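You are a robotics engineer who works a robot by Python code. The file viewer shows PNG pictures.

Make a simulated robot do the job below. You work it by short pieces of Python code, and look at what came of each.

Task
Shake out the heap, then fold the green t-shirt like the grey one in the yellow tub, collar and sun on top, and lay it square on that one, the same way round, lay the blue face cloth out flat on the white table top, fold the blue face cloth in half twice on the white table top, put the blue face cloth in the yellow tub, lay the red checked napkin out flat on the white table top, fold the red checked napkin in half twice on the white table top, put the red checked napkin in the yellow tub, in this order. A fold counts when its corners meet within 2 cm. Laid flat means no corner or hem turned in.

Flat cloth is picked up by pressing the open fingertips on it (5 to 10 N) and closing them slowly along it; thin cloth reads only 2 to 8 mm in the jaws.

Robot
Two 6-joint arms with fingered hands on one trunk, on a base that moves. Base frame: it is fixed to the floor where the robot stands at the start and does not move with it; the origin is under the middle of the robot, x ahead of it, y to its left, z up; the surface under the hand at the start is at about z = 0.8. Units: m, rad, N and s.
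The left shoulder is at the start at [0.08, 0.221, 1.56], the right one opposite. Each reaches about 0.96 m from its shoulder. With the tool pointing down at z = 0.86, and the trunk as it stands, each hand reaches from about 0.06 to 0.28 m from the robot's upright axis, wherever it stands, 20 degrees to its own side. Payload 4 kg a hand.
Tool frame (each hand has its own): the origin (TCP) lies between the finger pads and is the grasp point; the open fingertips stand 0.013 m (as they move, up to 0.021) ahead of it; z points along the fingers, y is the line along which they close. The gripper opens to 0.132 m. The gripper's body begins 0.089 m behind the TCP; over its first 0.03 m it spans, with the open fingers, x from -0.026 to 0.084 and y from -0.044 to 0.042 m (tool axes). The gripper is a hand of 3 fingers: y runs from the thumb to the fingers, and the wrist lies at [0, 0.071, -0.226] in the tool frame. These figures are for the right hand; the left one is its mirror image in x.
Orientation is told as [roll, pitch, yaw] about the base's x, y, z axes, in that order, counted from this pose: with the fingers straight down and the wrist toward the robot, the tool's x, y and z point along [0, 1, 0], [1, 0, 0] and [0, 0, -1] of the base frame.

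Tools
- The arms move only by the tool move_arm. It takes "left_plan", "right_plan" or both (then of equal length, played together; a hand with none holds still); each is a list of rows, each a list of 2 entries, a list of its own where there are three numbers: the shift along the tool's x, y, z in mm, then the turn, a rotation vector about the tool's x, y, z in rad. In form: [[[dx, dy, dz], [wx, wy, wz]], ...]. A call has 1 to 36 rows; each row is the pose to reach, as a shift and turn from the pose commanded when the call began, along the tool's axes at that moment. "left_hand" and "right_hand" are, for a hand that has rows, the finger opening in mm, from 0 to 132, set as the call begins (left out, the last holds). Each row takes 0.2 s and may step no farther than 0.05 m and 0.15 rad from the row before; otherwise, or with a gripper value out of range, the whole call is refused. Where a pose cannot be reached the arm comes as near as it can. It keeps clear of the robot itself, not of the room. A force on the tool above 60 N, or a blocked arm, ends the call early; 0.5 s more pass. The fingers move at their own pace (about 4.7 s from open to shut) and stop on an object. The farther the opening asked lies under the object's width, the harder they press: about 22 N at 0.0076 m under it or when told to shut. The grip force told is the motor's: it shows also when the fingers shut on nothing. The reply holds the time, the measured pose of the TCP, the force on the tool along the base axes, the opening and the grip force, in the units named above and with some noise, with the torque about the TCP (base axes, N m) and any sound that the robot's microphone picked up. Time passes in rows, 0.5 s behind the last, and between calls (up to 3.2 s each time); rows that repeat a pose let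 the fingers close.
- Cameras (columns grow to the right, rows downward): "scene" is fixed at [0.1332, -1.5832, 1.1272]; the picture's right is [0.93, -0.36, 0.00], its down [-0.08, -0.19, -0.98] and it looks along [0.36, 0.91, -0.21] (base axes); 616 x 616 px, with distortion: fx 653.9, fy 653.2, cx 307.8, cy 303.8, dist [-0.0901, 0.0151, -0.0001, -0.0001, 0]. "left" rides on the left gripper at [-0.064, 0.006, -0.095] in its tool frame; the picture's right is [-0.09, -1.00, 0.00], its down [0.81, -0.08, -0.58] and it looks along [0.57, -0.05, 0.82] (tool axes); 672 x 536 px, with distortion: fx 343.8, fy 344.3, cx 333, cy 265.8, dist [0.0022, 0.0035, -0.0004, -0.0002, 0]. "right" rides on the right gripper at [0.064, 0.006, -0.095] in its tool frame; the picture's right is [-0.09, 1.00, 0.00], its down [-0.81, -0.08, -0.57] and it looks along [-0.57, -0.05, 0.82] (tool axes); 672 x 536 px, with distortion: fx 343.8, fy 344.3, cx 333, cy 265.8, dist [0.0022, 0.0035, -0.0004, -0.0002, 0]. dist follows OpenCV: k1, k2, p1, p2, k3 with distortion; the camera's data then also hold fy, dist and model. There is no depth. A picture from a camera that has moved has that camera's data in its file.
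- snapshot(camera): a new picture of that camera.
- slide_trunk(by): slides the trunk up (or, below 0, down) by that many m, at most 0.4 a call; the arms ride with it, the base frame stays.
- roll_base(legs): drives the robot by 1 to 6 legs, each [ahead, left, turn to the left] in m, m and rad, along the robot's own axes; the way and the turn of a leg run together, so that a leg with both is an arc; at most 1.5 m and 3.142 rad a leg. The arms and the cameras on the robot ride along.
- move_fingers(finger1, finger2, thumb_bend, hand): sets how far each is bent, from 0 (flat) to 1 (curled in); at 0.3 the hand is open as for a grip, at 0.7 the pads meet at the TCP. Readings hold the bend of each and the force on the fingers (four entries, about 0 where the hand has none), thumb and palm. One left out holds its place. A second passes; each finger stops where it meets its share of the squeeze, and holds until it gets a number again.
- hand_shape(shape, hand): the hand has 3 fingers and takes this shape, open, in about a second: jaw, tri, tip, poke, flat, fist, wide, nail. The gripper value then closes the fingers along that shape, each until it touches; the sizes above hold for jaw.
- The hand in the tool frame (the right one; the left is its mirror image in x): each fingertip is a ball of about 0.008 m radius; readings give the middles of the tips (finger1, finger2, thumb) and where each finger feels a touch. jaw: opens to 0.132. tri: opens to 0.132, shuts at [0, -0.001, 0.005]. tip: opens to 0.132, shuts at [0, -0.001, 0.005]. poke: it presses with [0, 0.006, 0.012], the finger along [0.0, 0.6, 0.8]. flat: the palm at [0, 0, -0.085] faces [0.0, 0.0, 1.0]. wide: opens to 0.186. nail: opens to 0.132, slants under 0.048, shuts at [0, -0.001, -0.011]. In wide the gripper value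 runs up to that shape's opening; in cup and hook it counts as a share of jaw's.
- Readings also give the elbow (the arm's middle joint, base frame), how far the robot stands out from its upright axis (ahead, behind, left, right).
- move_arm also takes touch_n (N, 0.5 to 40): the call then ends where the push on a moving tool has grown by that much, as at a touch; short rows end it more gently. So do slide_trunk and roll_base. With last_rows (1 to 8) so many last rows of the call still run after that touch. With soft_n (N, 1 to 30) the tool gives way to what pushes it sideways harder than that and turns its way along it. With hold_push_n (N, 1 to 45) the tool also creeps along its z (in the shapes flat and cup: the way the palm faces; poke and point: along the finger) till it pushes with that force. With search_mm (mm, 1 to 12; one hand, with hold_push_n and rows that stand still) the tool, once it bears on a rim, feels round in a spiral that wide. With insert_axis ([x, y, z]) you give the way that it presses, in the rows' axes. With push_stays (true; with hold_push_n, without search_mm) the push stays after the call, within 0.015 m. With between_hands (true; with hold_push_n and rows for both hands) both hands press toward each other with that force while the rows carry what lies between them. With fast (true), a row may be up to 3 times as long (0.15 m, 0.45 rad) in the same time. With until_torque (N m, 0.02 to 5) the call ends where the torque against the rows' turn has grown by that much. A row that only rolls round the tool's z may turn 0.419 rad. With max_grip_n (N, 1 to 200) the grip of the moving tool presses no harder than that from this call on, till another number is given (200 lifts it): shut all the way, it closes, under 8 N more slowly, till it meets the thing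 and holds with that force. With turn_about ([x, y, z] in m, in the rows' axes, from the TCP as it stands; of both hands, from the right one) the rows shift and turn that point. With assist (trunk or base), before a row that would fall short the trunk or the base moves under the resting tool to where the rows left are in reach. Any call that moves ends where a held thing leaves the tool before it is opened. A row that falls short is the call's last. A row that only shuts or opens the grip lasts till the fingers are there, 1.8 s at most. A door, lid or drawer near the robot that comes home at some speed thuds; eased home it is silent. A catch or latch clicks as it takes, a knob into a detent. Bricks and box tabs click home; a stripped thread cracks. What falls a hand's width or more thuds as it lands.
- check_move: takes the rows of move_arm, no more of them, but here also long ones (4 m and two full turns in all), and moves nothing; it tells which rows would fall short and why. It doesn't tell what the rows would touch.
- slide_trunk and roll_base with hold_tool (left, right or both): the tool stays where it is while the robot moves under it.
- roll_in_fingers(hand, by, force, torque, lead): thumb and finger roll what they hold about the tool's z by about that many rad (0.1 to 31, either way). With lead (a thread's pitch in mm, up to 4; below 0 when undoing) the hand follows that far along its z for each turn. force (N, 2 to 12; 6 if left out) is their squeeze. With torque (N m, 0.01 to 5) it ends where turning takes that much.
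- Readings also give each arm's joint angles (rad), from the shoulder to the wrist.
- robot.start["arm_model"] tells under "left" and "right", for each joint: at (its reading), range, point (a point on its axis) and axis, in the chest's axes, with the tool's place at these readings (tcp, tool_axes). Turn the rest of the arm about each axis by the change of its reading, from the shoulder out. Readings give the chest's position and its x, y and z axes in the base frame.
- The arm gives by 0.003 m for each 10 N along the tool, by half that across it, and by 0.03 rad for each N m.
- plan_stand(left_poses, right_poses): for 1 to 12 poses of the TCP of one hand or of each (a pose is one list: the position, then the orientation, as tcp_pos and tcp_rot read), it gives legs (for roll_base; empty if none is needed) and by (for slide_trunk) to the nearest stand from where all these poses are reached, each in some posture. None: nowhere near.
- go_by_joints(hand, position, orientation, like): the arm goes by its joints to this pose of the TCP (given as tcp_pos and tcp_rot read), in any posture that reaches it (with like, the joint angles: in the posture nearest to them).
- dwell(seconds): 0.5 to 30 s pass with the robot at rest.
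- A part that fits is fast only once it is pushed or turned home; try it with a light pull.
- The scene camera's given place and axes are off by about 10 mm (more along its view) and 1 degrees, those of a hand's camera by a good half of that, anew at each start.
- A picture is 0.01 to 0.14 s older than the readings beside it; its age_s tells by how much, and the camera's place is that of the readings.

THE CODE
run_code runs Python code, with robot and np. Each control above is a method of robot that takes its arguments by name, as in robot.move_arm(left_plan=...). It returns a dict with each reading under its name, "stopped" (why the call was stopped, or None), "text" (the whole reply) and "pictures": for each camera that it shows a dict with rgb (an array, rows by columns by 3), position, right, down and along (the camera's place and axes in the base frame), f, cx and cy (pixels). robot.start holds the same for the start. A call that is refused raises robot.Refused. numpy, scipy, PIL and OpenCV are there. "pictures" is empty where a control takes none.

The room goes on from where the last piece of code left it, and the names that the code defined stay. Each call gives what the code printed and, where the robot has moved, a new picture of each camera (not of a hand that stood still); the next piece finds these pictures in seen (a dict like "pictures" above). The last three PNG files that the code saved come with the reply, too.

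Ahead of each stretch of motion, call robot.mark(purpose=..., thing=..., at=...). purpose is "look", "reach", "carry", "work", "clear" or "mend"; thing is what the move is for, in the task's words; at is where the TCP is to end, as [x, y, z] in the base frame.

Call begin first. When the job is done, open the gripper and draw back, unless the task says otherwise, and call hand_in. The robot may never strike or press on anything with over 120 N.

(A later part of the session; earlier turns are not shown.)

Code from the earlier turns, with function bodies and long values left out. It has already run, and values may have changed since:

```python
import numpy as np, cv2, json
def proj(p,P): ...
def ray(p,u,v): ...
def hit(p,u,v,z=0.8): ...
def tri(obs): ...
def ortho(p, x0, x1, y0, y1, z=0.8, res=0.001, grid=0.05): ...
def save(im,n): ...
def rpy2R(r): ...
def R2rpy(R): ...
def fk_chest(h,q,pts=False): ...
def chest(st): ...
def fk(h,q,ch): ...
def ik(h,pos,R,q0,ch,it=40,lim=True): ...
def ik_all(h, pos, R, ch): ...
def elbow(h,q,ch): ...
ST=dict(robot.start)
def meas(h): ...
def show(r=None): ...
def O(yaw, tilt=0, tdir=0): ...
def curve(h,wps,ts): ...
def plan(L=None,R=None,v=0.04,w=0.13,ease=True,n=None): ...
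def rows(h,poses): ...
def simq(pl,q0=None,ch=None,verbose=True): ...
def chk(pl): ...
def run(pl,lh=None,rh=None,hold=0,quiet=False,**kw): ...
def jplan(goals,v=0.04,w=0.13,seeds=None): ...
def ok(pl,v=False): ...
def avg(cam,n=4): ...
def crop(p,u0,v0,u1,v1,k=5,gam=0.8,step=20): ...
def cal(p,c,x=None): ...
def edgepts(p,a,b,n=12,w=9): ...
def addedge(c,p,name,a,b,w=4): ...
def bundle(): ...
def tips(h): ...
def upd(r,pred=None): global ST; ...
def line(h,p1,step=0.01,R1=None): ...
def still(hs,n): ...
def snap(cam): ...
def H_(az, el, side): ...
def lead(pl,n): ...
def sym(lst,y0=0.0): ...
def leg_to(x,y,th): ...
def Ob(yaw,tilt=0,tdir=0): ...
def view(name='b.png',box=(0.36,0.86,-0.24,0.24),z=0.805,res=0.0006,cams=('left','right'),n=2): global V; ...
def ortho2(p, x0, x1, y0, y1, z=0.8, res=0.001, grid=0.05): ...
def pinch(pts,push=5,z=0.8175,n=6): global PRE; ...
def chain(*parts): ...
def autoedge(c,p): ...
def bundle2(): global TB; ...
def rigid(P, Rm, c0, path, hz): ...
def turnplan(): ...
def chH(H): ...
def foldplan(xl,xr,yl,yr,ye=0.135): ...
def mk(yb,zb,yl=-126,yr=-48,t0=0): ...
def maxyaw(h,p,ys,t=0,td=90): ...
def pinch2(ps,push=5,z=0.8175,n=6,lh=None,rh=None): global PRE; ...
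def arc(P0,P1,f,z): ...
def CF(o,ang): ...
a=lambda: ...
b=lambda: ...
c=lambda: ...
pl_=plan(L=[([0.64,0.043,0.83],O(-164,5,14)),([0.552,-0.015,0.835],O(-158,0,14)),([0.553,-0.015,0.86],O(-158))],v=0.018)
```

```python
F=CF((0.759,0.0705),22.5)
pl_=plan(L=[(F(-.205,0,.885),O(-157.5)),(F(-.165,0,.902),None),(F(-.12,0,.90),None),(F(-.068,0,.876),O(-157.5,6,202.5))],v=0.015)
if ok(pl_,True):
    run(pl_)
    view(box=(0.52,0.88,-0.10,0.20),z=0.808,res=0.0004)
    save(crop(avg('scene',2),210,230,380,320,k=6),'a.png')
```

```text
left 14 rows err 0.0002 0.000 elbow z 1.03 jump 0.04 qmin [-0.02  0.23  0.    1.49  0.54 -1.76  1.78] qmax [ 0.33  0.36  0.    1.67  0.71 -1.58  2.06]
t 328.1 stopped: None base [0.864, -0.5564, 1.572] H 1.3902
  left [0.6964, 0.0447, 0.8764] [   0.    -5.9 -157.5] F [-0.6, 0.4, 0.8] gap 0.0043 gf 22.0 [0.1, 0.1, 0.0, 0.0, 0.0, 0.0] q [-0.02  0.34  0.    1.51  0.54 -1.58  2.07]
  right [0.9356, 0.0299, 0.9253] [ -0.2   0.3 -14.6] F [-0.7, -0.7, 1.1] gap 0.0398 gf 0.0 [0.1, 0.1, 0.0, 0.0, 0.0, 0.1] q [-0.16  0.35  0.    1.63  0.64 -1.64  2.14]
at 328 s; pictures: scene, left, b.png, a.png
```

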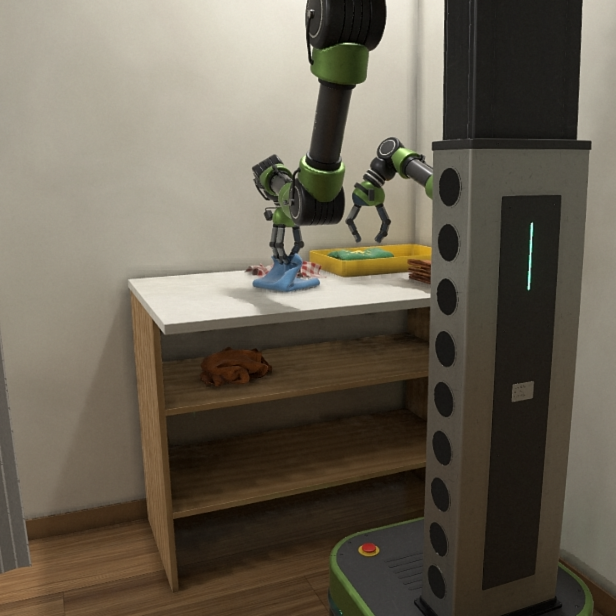

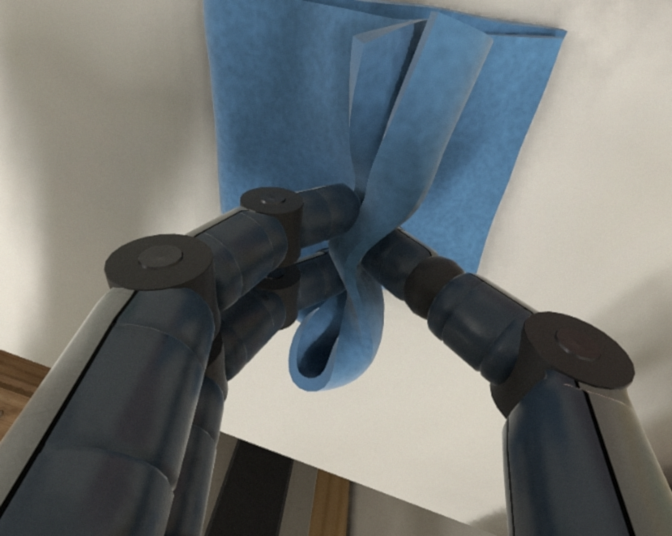

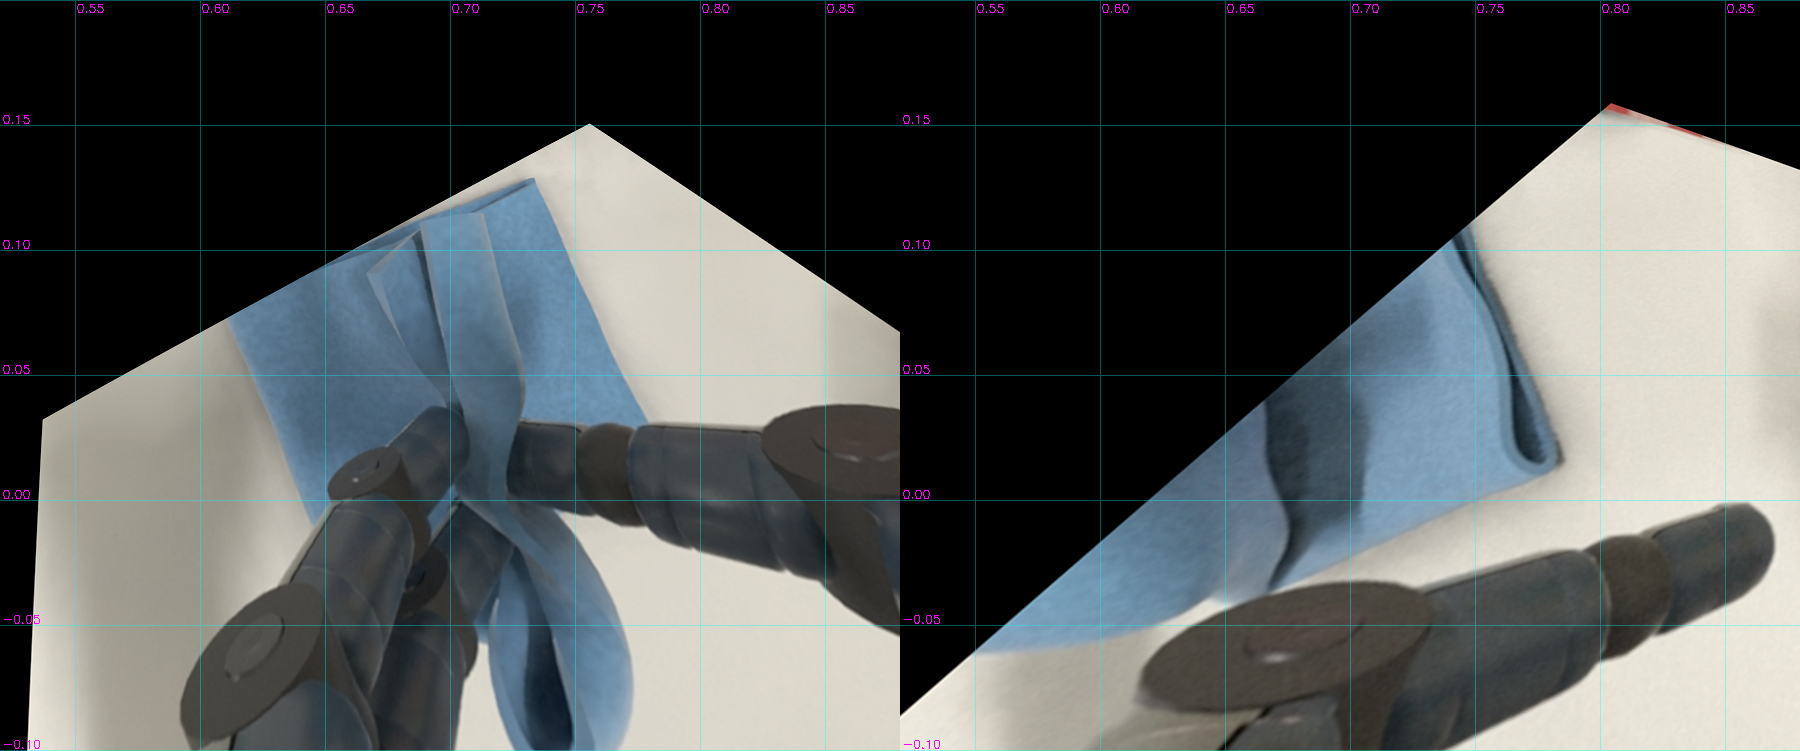

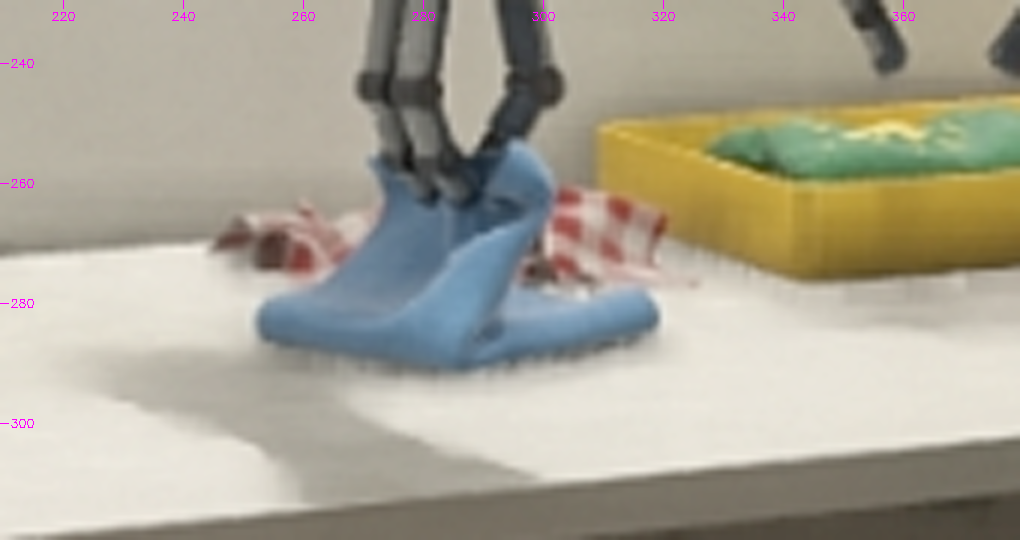

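```python
pl_=plan(L=[(F(-.035,0,.857),O(-157.5,16,202.5)),(F(-.023,0,.835),O(-157.5,27,202.5))],v=0.008,w=0.06)
if ok(pl_,True):
    run(pl_)
    view(box=(0.56,0.86,-0.08,0.18),z=0.812,res=0.0004)
    save(crop(avg('scene',3),220,240,350,310,k=8),'a.png')
```

```text
left 10 rows err 0.0001 0.000 elbow z 1.05 jump 0.07 qmin [-0.23  0.36  0.    1.07  0.18 -1.57  2.07] qmax [-0.03  0.55  0.    1.48  0.52 -1.48  2.19]
t 330.7 stopped: None base [0.864, -0.5564, 1.572] H 1.3902
  left [0.7382, 0.0612, 0.8349] [   0.   -27.  -157.4] F [0.1, 0.4, 1.3] gap 0.0041 gf 22.0 [0.0, 0.0, 0.0, 0.0, 0.0, 0.0] q [-0.24  0.53  0.    1.1   0.18 -1.5   2.2 ]
  right [0.9359, 0.0298, 0.9252] [ -0.2   0.3 -14.6] F [-0.7, -0.9, 1.4] gap 0.0398 gf 0.1 [0.1, 0.0, 0.1, 0.0, 0.0, 0.1] q [-0.16  0.35  0.    1.63  0.64 -1.64  2.14]
at 331 s; pictures: scene, left, b.png, a.png
```

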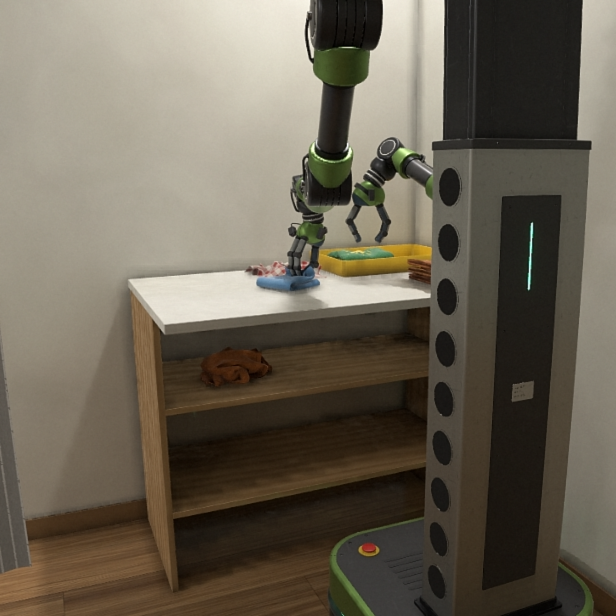

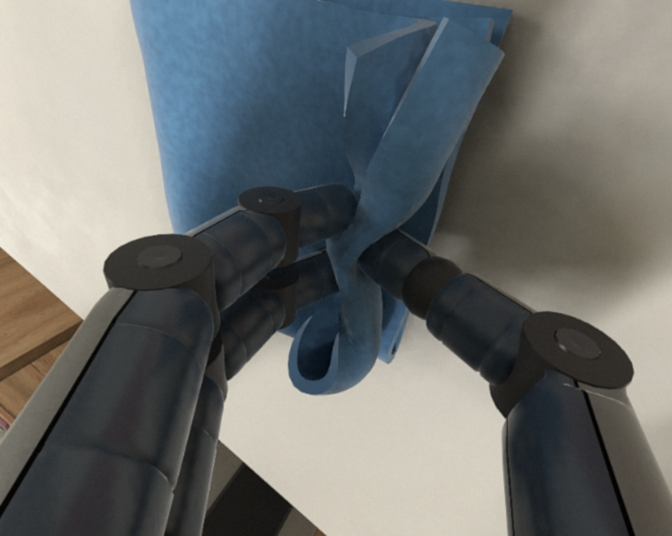

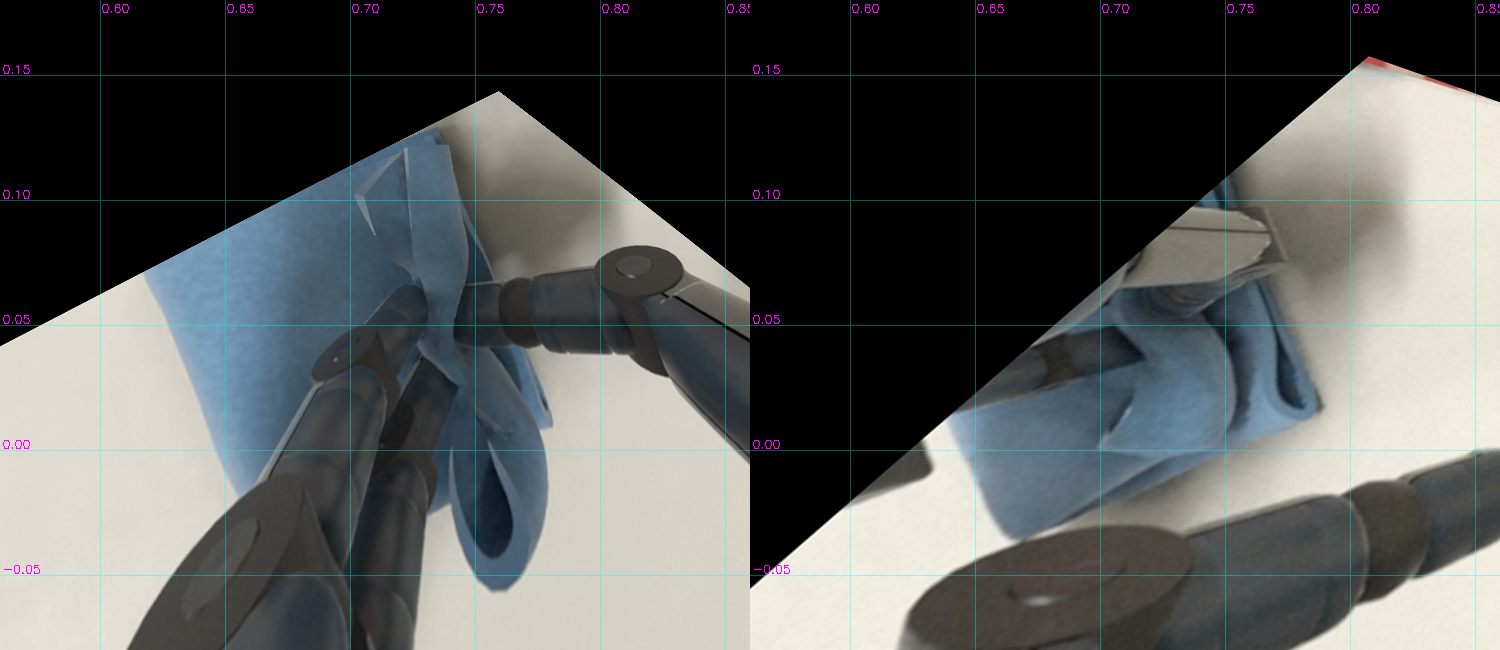

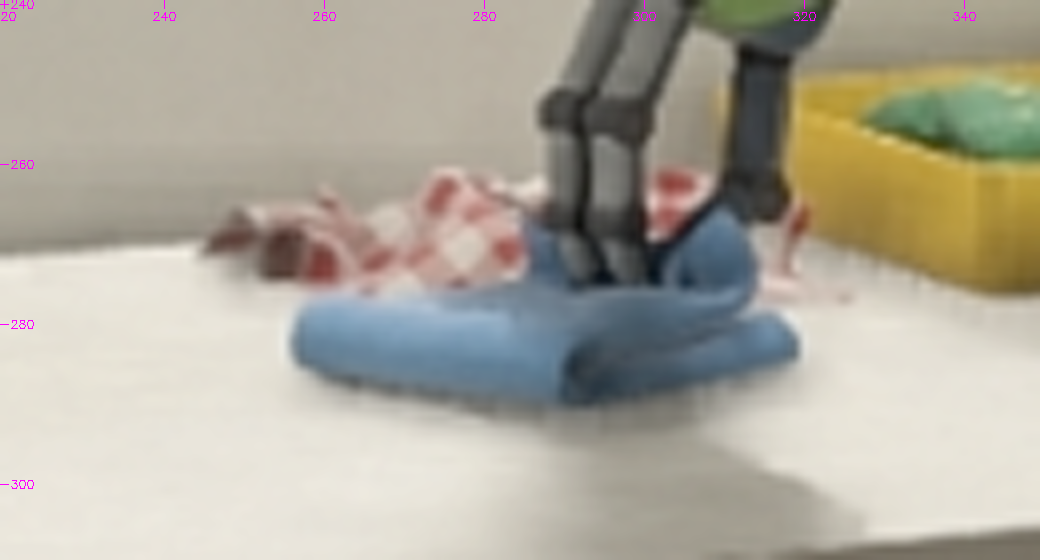

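```python
SC0=avg('scene',6)
pl_=plan(L=[(F(-.045,0,.865),O(-157.5,22,202.5)),(F(-.085,0,.884),O(-157.5,16,202.5)),(F(-.075,0,.866),O(-157.5,20,202.5)),(F(-.048,0,.846),O(-157.5,28,202.5))],v=0.012,w=0.08)
if ok(pl_,True):
    run(pl_)
    view(box=(0.56,0.86,-0.08,0.18),z=0.812,res=0.0004)
    SC1=avg('scene',6)
    save(np.vstack([crop(SC0,240,250,340,300,k=10),crop(SC1,240,250,340,300,k=10)]),'a.png')
```

```text
left 14 rows err 0.0001 0.000 elbow z 1.06 jump 0.07 qmin [-0.23  0.39  0.    1.1   0.17 -1.66  2.11] qmax [-0.07  0.54  0.    1.46  0.36 -1.5   2.19]
t 334.0 stopped: None base [0.864, -0.5564, 1.572] H 1.3902
  left [0.7141, 0.0522, 0.8459] [   0.3  -28.3 -157.6] F [-0.5, -0.1, 1.1] gap 0.0041 gf 21.7 [0.0, 0.0, 0.0, 0.0, 0.0, 0.0] q [-0.2   0.5   0.    1.19  0.17 -1.57  2.18]
  right [0.9358, 0.0299, 0.9252] [ -0.2   0.3 -14.6] F [-0.4, -0.6, 0.8] gap 0.0398 gf 0.1 [0.0, 0.0, 0.0, 0.0, 0.0, 0.1] q [-0.16  0.35  0.    1.63  0.64 -1.64  2.14]
at 334 s; pictures: scene, left, b.png, a.png
```

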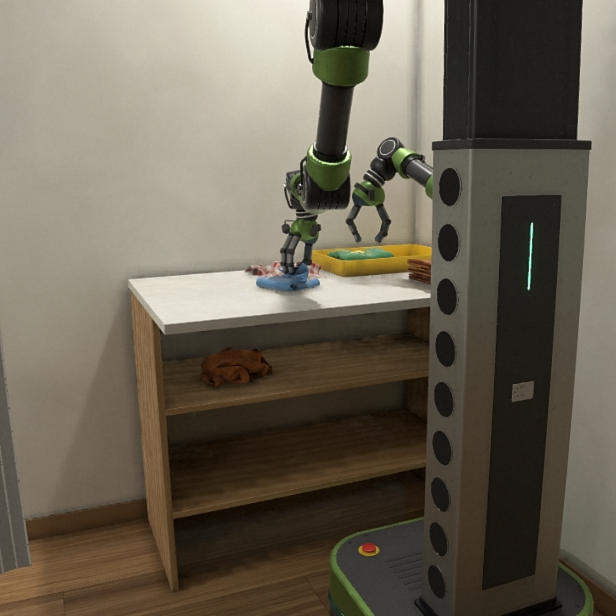

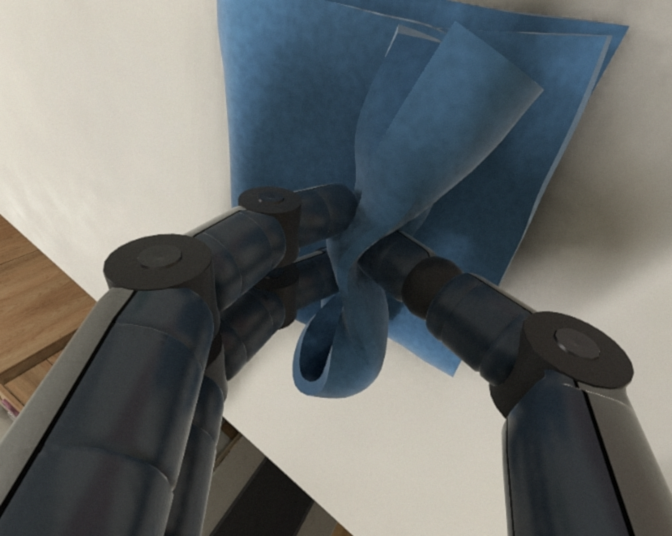

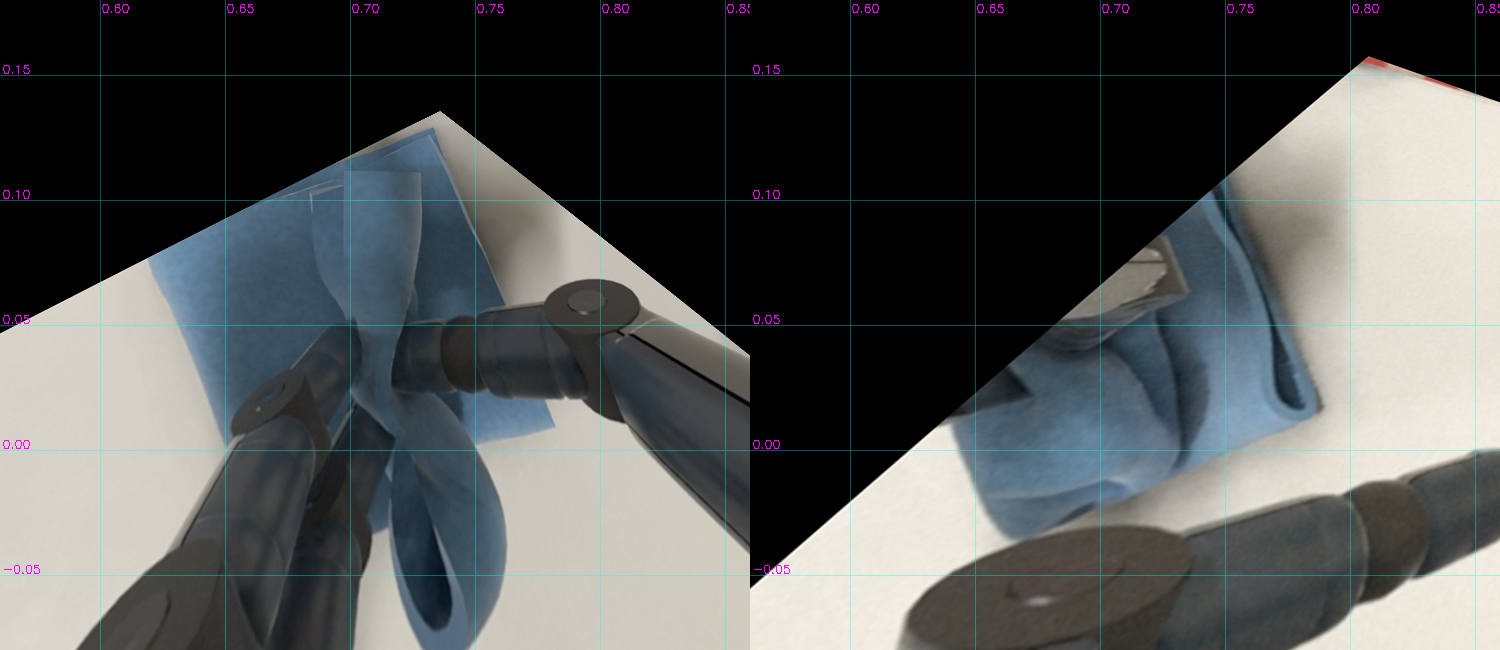

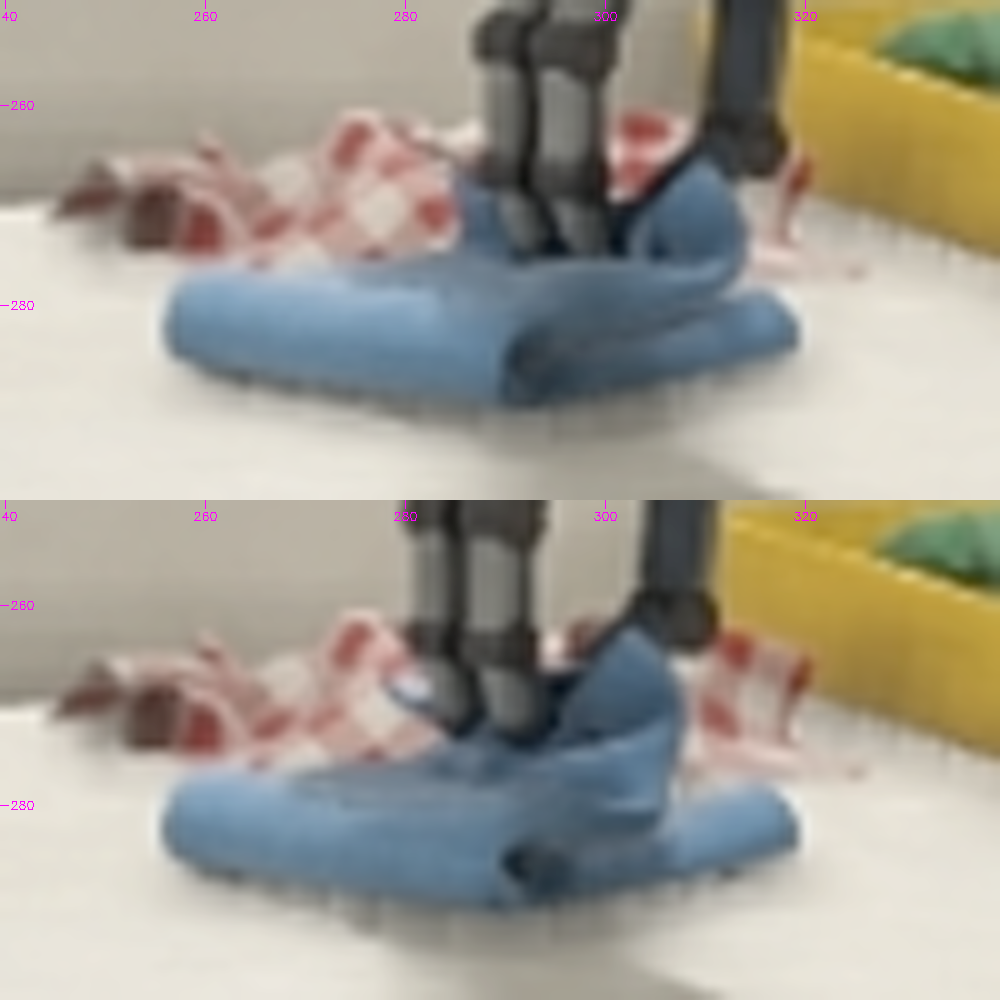

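```python
a=lambda: plan(L=[(F(-.040,0,.838),O(-157.5,32,202.5))],n=3,ease=False)
pl_=a()
if ok(pl_):
    run(pl_,quiet=True)
    a=lambda: plan(L=[(F(-.034,0,.839),None)],n=4,ease=False)
    b=lambda: plan(L=[(F(-.01,0,.840),None),(F(.018,0,.843),O(-157.5,26,202.5))],n=5,ease=False)
    c=lambda: plan(L=[(F(.0,0,.885),O(-157.5,12,202.5)),(F(-.06,0.0,.92),O(-155))],v=0.025)
    pl_=chain(a,b,c)
    if ok(pl_,True):
        robot.mark(purpose='clear',thing='blue face cloth',at=list(F(-.06,0,.92)))
        run(pl_,lh=30)
        view(box=(0.56,0.86,-0.08,0.18),z=0.812,res=0.0004)
        SC1=avg('scene',6);save(crop(SC1,240,250,340,300,k=10),'a.png')
```

```text
left 16 rows err 0.0002 0.000 elbow z 1.05 jump 0.14 qmin [-0.28  0.35  0.    0.96  0.11 -1.61  2.14] qmax [ 0.01  0.63  0.    1.6   0.62 -1.43  2.24]
t 338.9 stopped: None base [0.864, -0.5564, 1.572] H 1.3902
  left [0.704, 0.0477, 0.9196] [-1.00e-01 -3.00e-01 -1.55e+02] F [0.6, 0.1, 0.5] gap 0.0302 gf 0.1 [0.1, 0.1, 0.0, 0.0, 0.1, 0.0] q [ 0.    0.34  0.    1.63  0.62 -1.62  2.15]
  right [0.9355, 0.03, 0.9252] [ -0.2   0.3 -14.6] F [-0.7, -0.3, 1.1] gap 0.0398 gf 0.1 [0.0, 0.0, 0.1, 0.0, 0.0, 0.0] q [-0.16  0.35  0.    1.63  0.64 -1.64  2.14]
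at 339 s; pictures: scene, left, b.png, a.png
```

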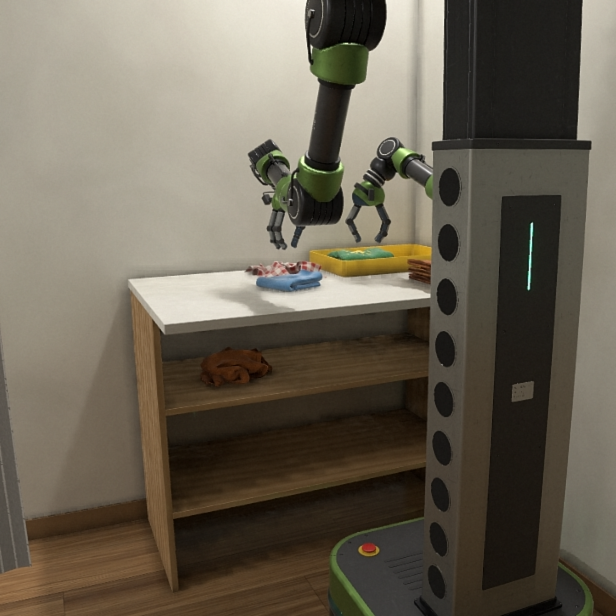

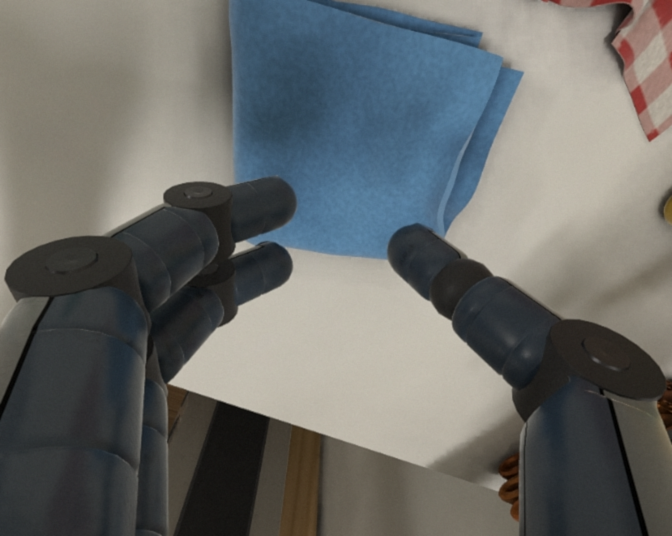

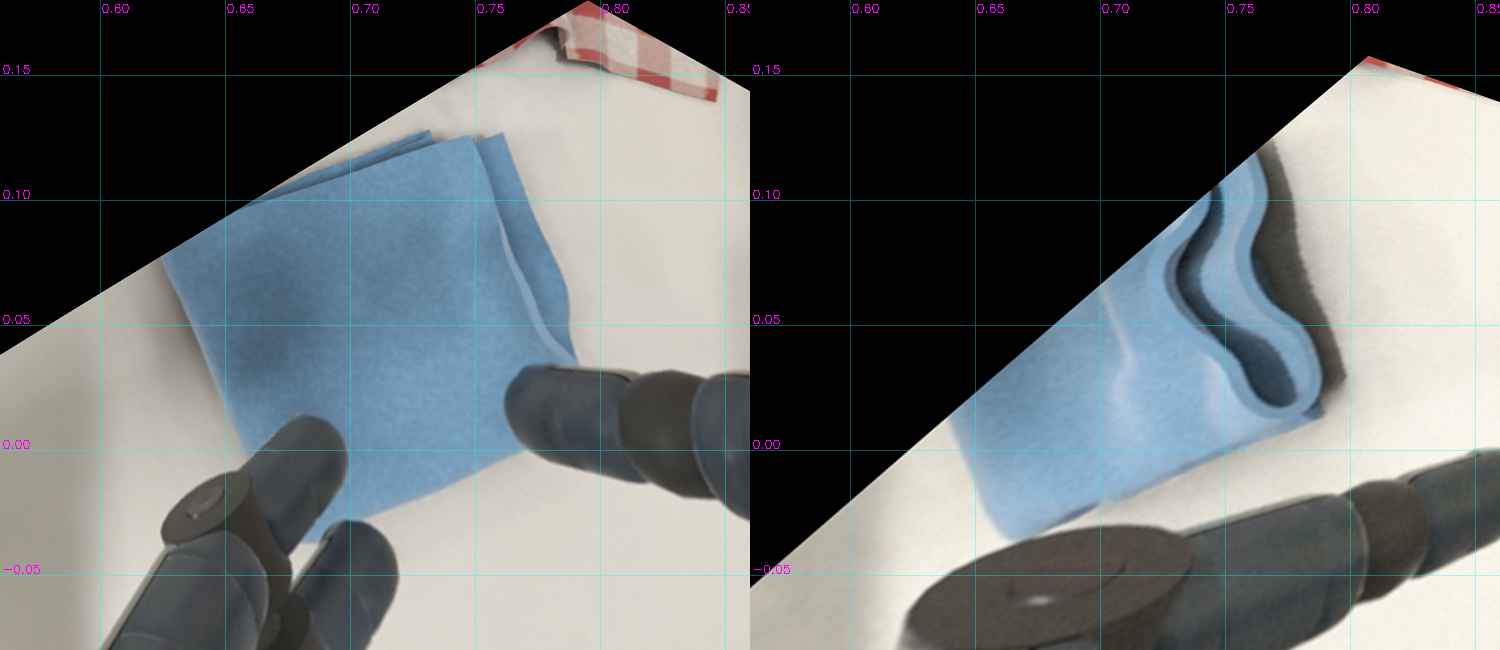

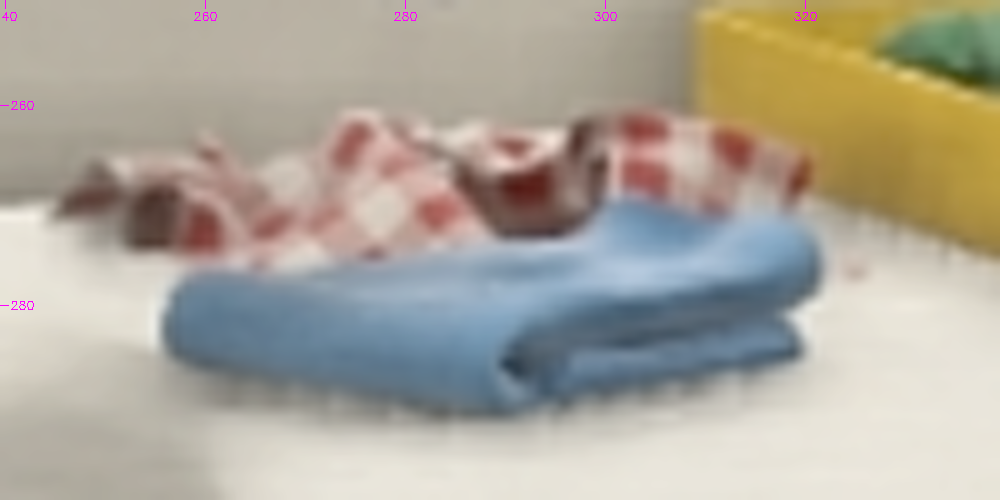

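```python
PL=cal(avg('left',4),'left');PR=cal(avg('right',4),'right')
save(crop(PL,380,10,560,270,k=4),'a.png');save(crop(PR,0,0,180,260,k=4),'b.png')
print(PL['position'],PR['position'])
```

```text
[0.67185867 0.09573498 1.00992114] [0.9627195  0.09223183 1.03171729]
at 339 s; pictures: a.png, b.png
```

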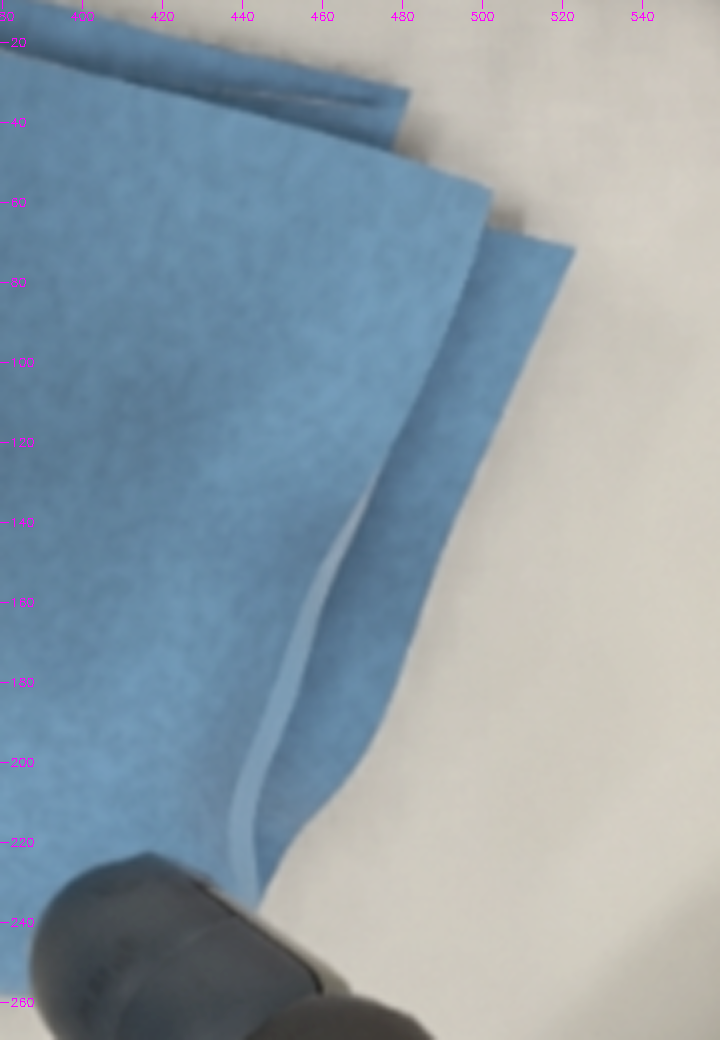

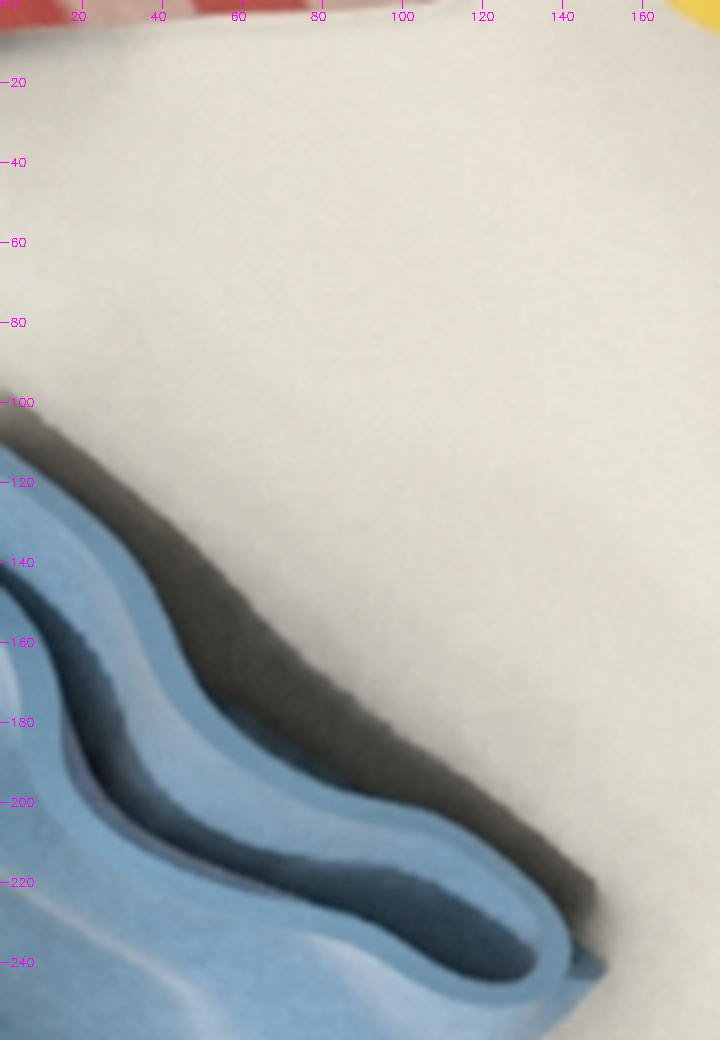

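```python
def curve3(pa,ca,pb,cb):
    cb=np.array(cb,float);t=np.linspace(0,len(cb)-1,200);cbb=np.c_[np.interp(t,range(len(cb)),cb[:,0]),np.interp(t,range(len(cb)),cb[:,1])]
    out=[]
    for u,v in ca:
        best=None
        for z in np.arange(0.80,0.87,0.0005):
            X=hit(pa,u,v,z);d=np.linalg.norm(cbb-proj(pb,X),axis=1).min()
            if best is None or d<best[0]:best=(d,X)
        out.append(best)
    return out
e1=np.array([np.cos(np.radians(22.5)),np.sin(np.radians(22.5))]);e2=np.array([-e1[1],e1[0]])
def loc(X): d=X[:2]-[0.759,0.0705];return np.round([d@e1,d@e2,X[2]],3)
print('outer')
for d,X in curve3(PL,[(485,100),(474,127),(460,155),(451,180),(441,205),(440,225)],PR,[(0,150),(8,165),(12,185),(20,203),(40,216),(60,224),(85,231),(105,242),(125,248)]): print(round(d,1),loc(X))
print('inner')
for d,X in curve3(PL,[(515,88),(503,118),(490,148),(480,176),(468,200),(452,220)],PR,[(0,112),(20,128),(35,145),(42,163),(52,180),(75,195),(105,204),(125,217),(138,233)]): print(round(d,1),loc(X))
print('bottom',loc(hit(PL,481,32,0.805)),loc(hit(PR,150,241,0.806)))
for z in(0.815,0.82,0.825):print(loc(hit(PL,502,57,z)),loc(hit(PL,523,72,z)))
```

```text
outer
11.8 [0.007 0.037 0.818]
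0.4 [0.004 0.025 0.825]
0.1 [-0.002  0.013  0.834]
0.2 [-0.004  0.001  0.84 ]
0.5 [-0.003 -0.013  0.838]
0.3 [ 0.001 -0.026  0.836]
inner
2.7 [0.022 0.044 0.813]
0.4 [0.022 0.03  0.814]
0.3 [0.018 0.015 0.82 ]
0.2 [0.016 0.002 0.828]
0.3 [ 0.015 -0.012  0.827]
0.4 [ 0.015 -0.03   0.817]
bottom [-0.002  0.064  0.805] [ 0.001 -0.063  0.806]
[0.009 0.056 0.815] [0.022 0.052 0.815]
[0.007 0.056 0.82 ] [0.019 0.052 0.82 ]
[0.005 0.056 0.825] [0.017 0.052 0.825]
at 339 s; pictures: none, as the robot has not moved
```

```python
robot.mark(purpose='mend',thing='blue face cloth, top half overshoots',at=list(F(-.0215,0,.833)))
Rt=O(-157.5,20,202.5)
pl_=plan(L=[(F(-.006,0,.875),Rt),(F(.001,0,.845),Rt),(F(.001,0,.830),Rt)],v=0.02,w=0.1)
if ok(pl_,True):
    run(pl_,lh=50)
    view(box=(0.66,0.86,-0.02,0.18),z=0.82,res=0.0003)
    save(crop(avg('scene',4),250,240,350,300,k=10),'a.png');print(ST['left_fingertips'])
```

```text
left 8 rows err 0.0001 0.000 elbow z 1.05 jump 0.11 qmin [-0.23  0.37  0.    1.08  0.28 -1.61  2.15] qmax [-0.02  0.54  0.    1.58  0.58 -1.41  2.2 ]
t 340.9 stopped: None base [0.864, -0.5564, 1.572] H 1.3902
  left [0.7601, 0.0701, 0.8298] [   0.3  -19.8 -158. ] F [0.3, 0.3, 0.7] gap 0.0497 gf 0.2 [0.0, 0.0, 0.1, 0.0, 0.0, 0.0] q [-0.23  0.52  0.    1.11  0.29 -1.43  2.17]
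  right [0.9359, 0.0298, 0.9252] [ -0.2   0.3 -14.6] F [-0.4, -0.3, 1.3] gap 0.0398 gf 0.0 [0.0, 0.0, 0.1, 0.0, 0.0, 0.0] q [-0.16  0.35  0.    1.63  0.64 -1.64  2.14]
[[-0.0125, 0.0332, 0.005], [0.0122, 0.033, 0.0055], [-0.0003, -0.0343, 0.004]]
at 341 s; pictures: scene, left, b.png, a.png
```

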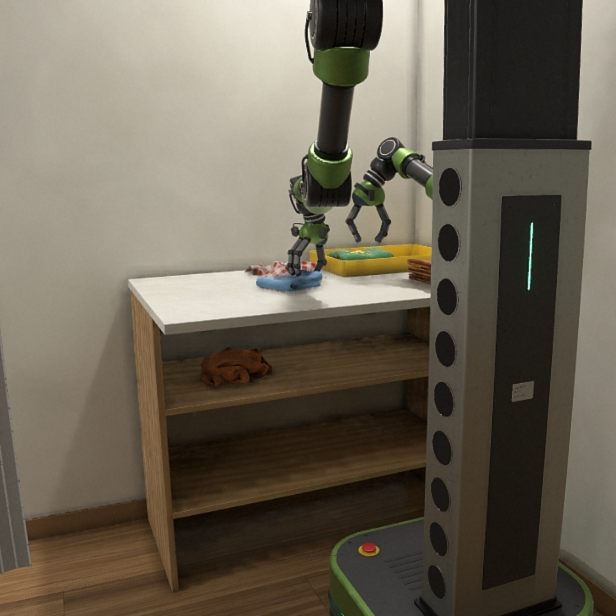

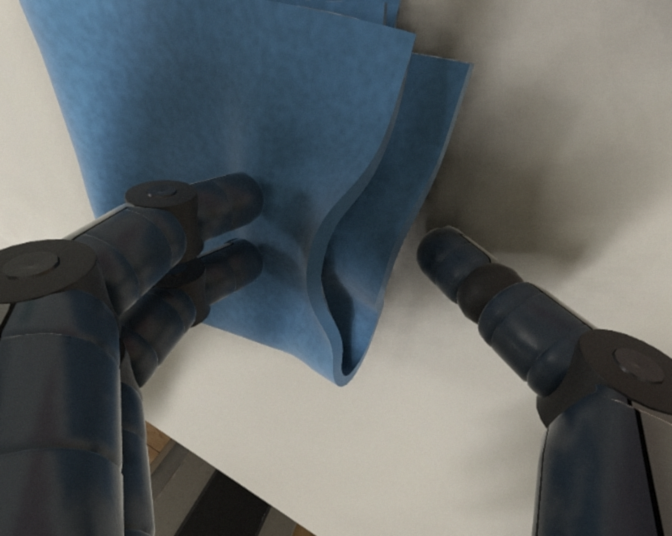

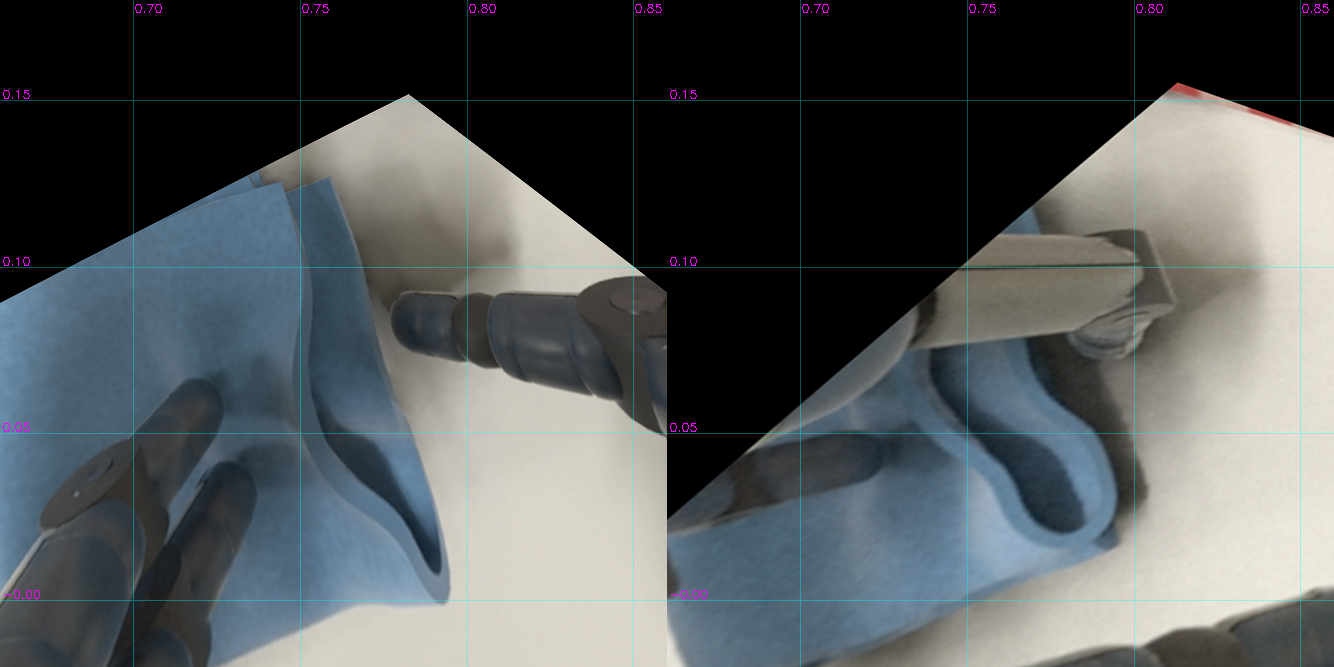

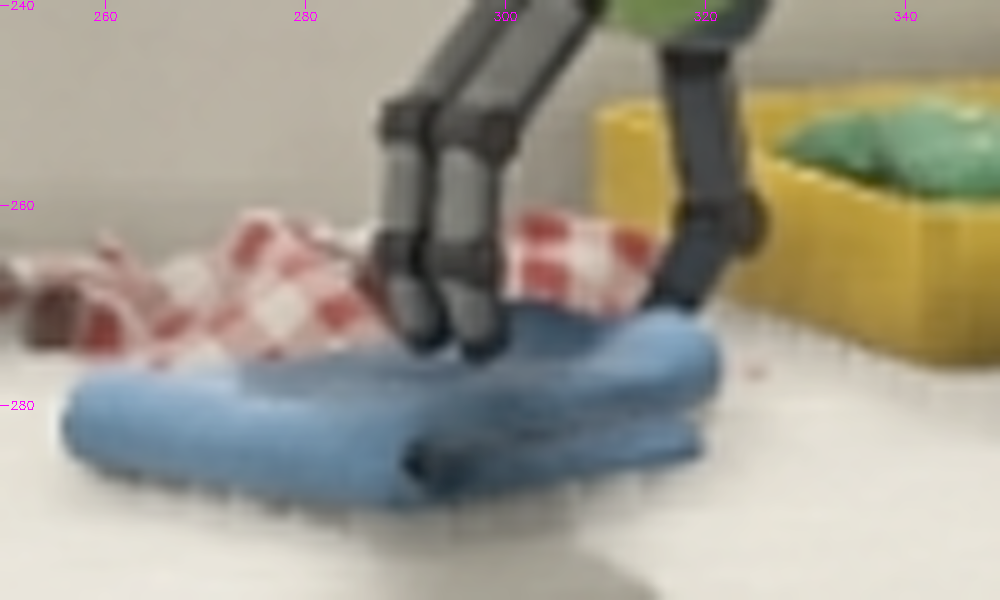

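```python
pl_=plan(L=[(F(-.0205,0,.8325),Rt)],n=8,ease=False)
run(pl_,lh=0,hold=3)
print(ST['left_fingertips'])
save(crop(avg('scene',4),250,240,350,300,k=10),'a.png')
```

```text
t 343.7 stopped: None base [0.864, -0.5564, 1.572] H 1.3902
  left [0.7403, 0.0623, 0.8326] [ 1.000e-01 -2.010e+01 -1.574e+02] F [0.4, -0.5, 0.4] gap 0.0029 gf 21.8 [0.1, 0.1, 0.0, 0.0, 0.1, 0.1] q [-0.2   0.48  0.    1.18  0.29 -1.47  2.16]
  right [0.9358, 0.0299, 0.9252] [ -0.2   0.3 -14.6] F [-0.5, -0.7, 1.0] gap 0.0398 gf 0.0 [0.0, 0.0, 0.1, 0.0, 0.0, 0.1] q [-0.16  0.35  0.    1.63  0.64 -1.64  2.14]
[[-0.012, 0.0068, 0.0038], [0.0117, 0.0043, 0.005], [0.0002, -0.0126, 0.0045]]
at 344 s; pictures: scene, left, a.png
```

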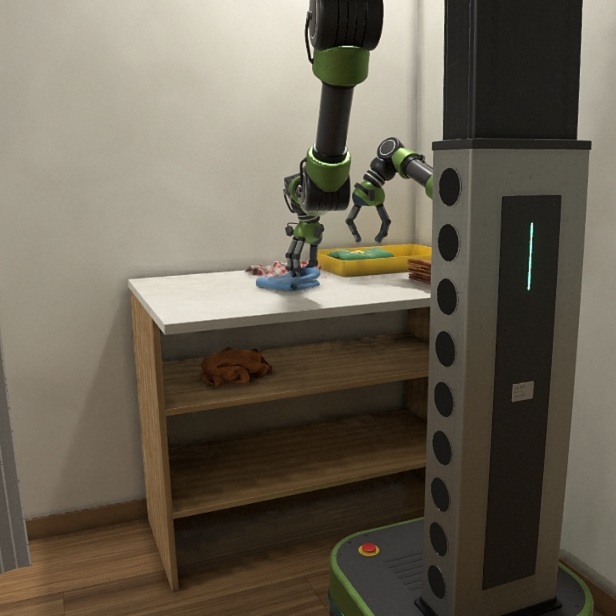

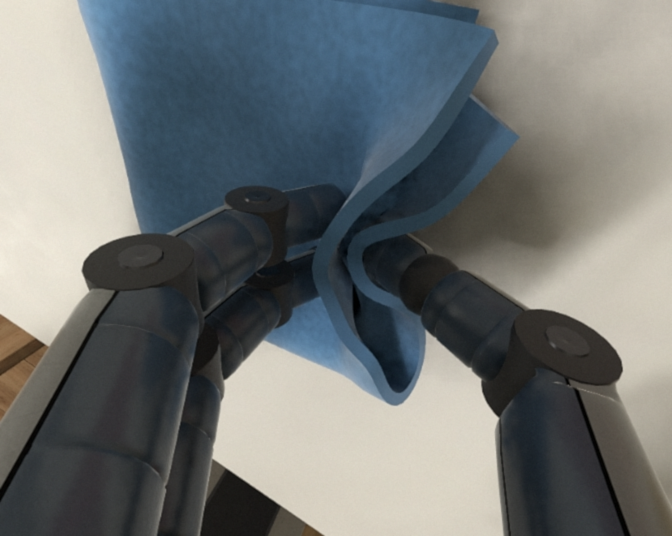

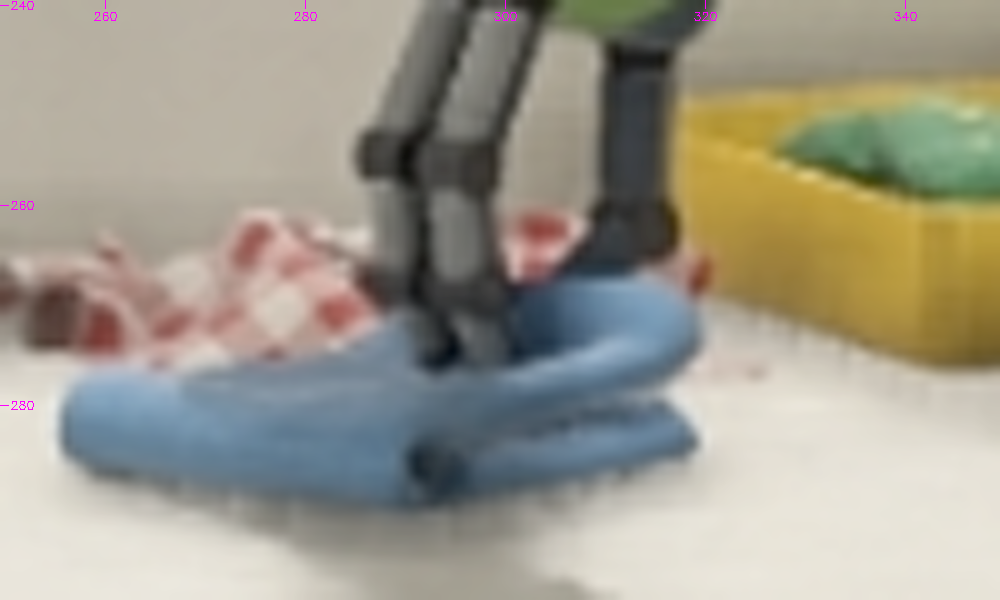

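```python
Ry=lambda t:O(-157.5,t,202.5)
pl_=plan(L=[(F(-.05,.002,.868),Ry(16)),(F(-.105,.004,.90),Ry(8)),(F(-.16,.005,.903),Ry(2)),(F(-.15,.006,.892),Ry(4)),(F(-.11,.007,.888),Ry(10)),(F(-.07,.007,.868),Ry(18)),(F(-.048,.007,.849),Ry(24))],v=0.016,w=0.08)
if ok(pl_,True):
    run(pl_)
    view(box=(0.56,0.86,-0.08,0.18),z=0.812,res=0.0004)
    SC2=avg('scene',6)
    save(np.vstack([crop(SC1,240,250,340,300,k=10),crop(SC2,240,250,340,300,k=10)]),'a.png')
```

```text
left 21 rows err 0.0001 0.001 elbow z 1.04 jump 0.08 qmin [-0.19  0.29  0.    1.18  0.24 -1.73  1.96] qmax [ 0.18  0.5   0.    1.64  0.64 -1.47  2.16]
t 348.4 stopped: None base [0.864, -0.5564, 1.572] H 1.3902
  left [0.7119, 0.0591, 0.8494] [  -0.3  -23.9 -157.3] F [-0.3, -0.7, 0.4] gap 0.0029 gf 21.9 [0.0, 0.0, 0.0, 0.1, 0.0, 0.0] q [-0.17  0.48  0.    1.24  0.23 -1.55  2.15]
  right [0.9358, 0.0299, 0.9252] [ -0.2   0.3 -14.6] F [-0.8, -0.4, 0.9] gap 0.0398 gf 0.1 [0.1, 0.0, 0.0, 0.0, 0.0, 0.1] q [-0.16  0.35  0.    1.63  0.64 -1.64  2.14]
at 348 s; pictures: scene, left, b.png, a.png
```

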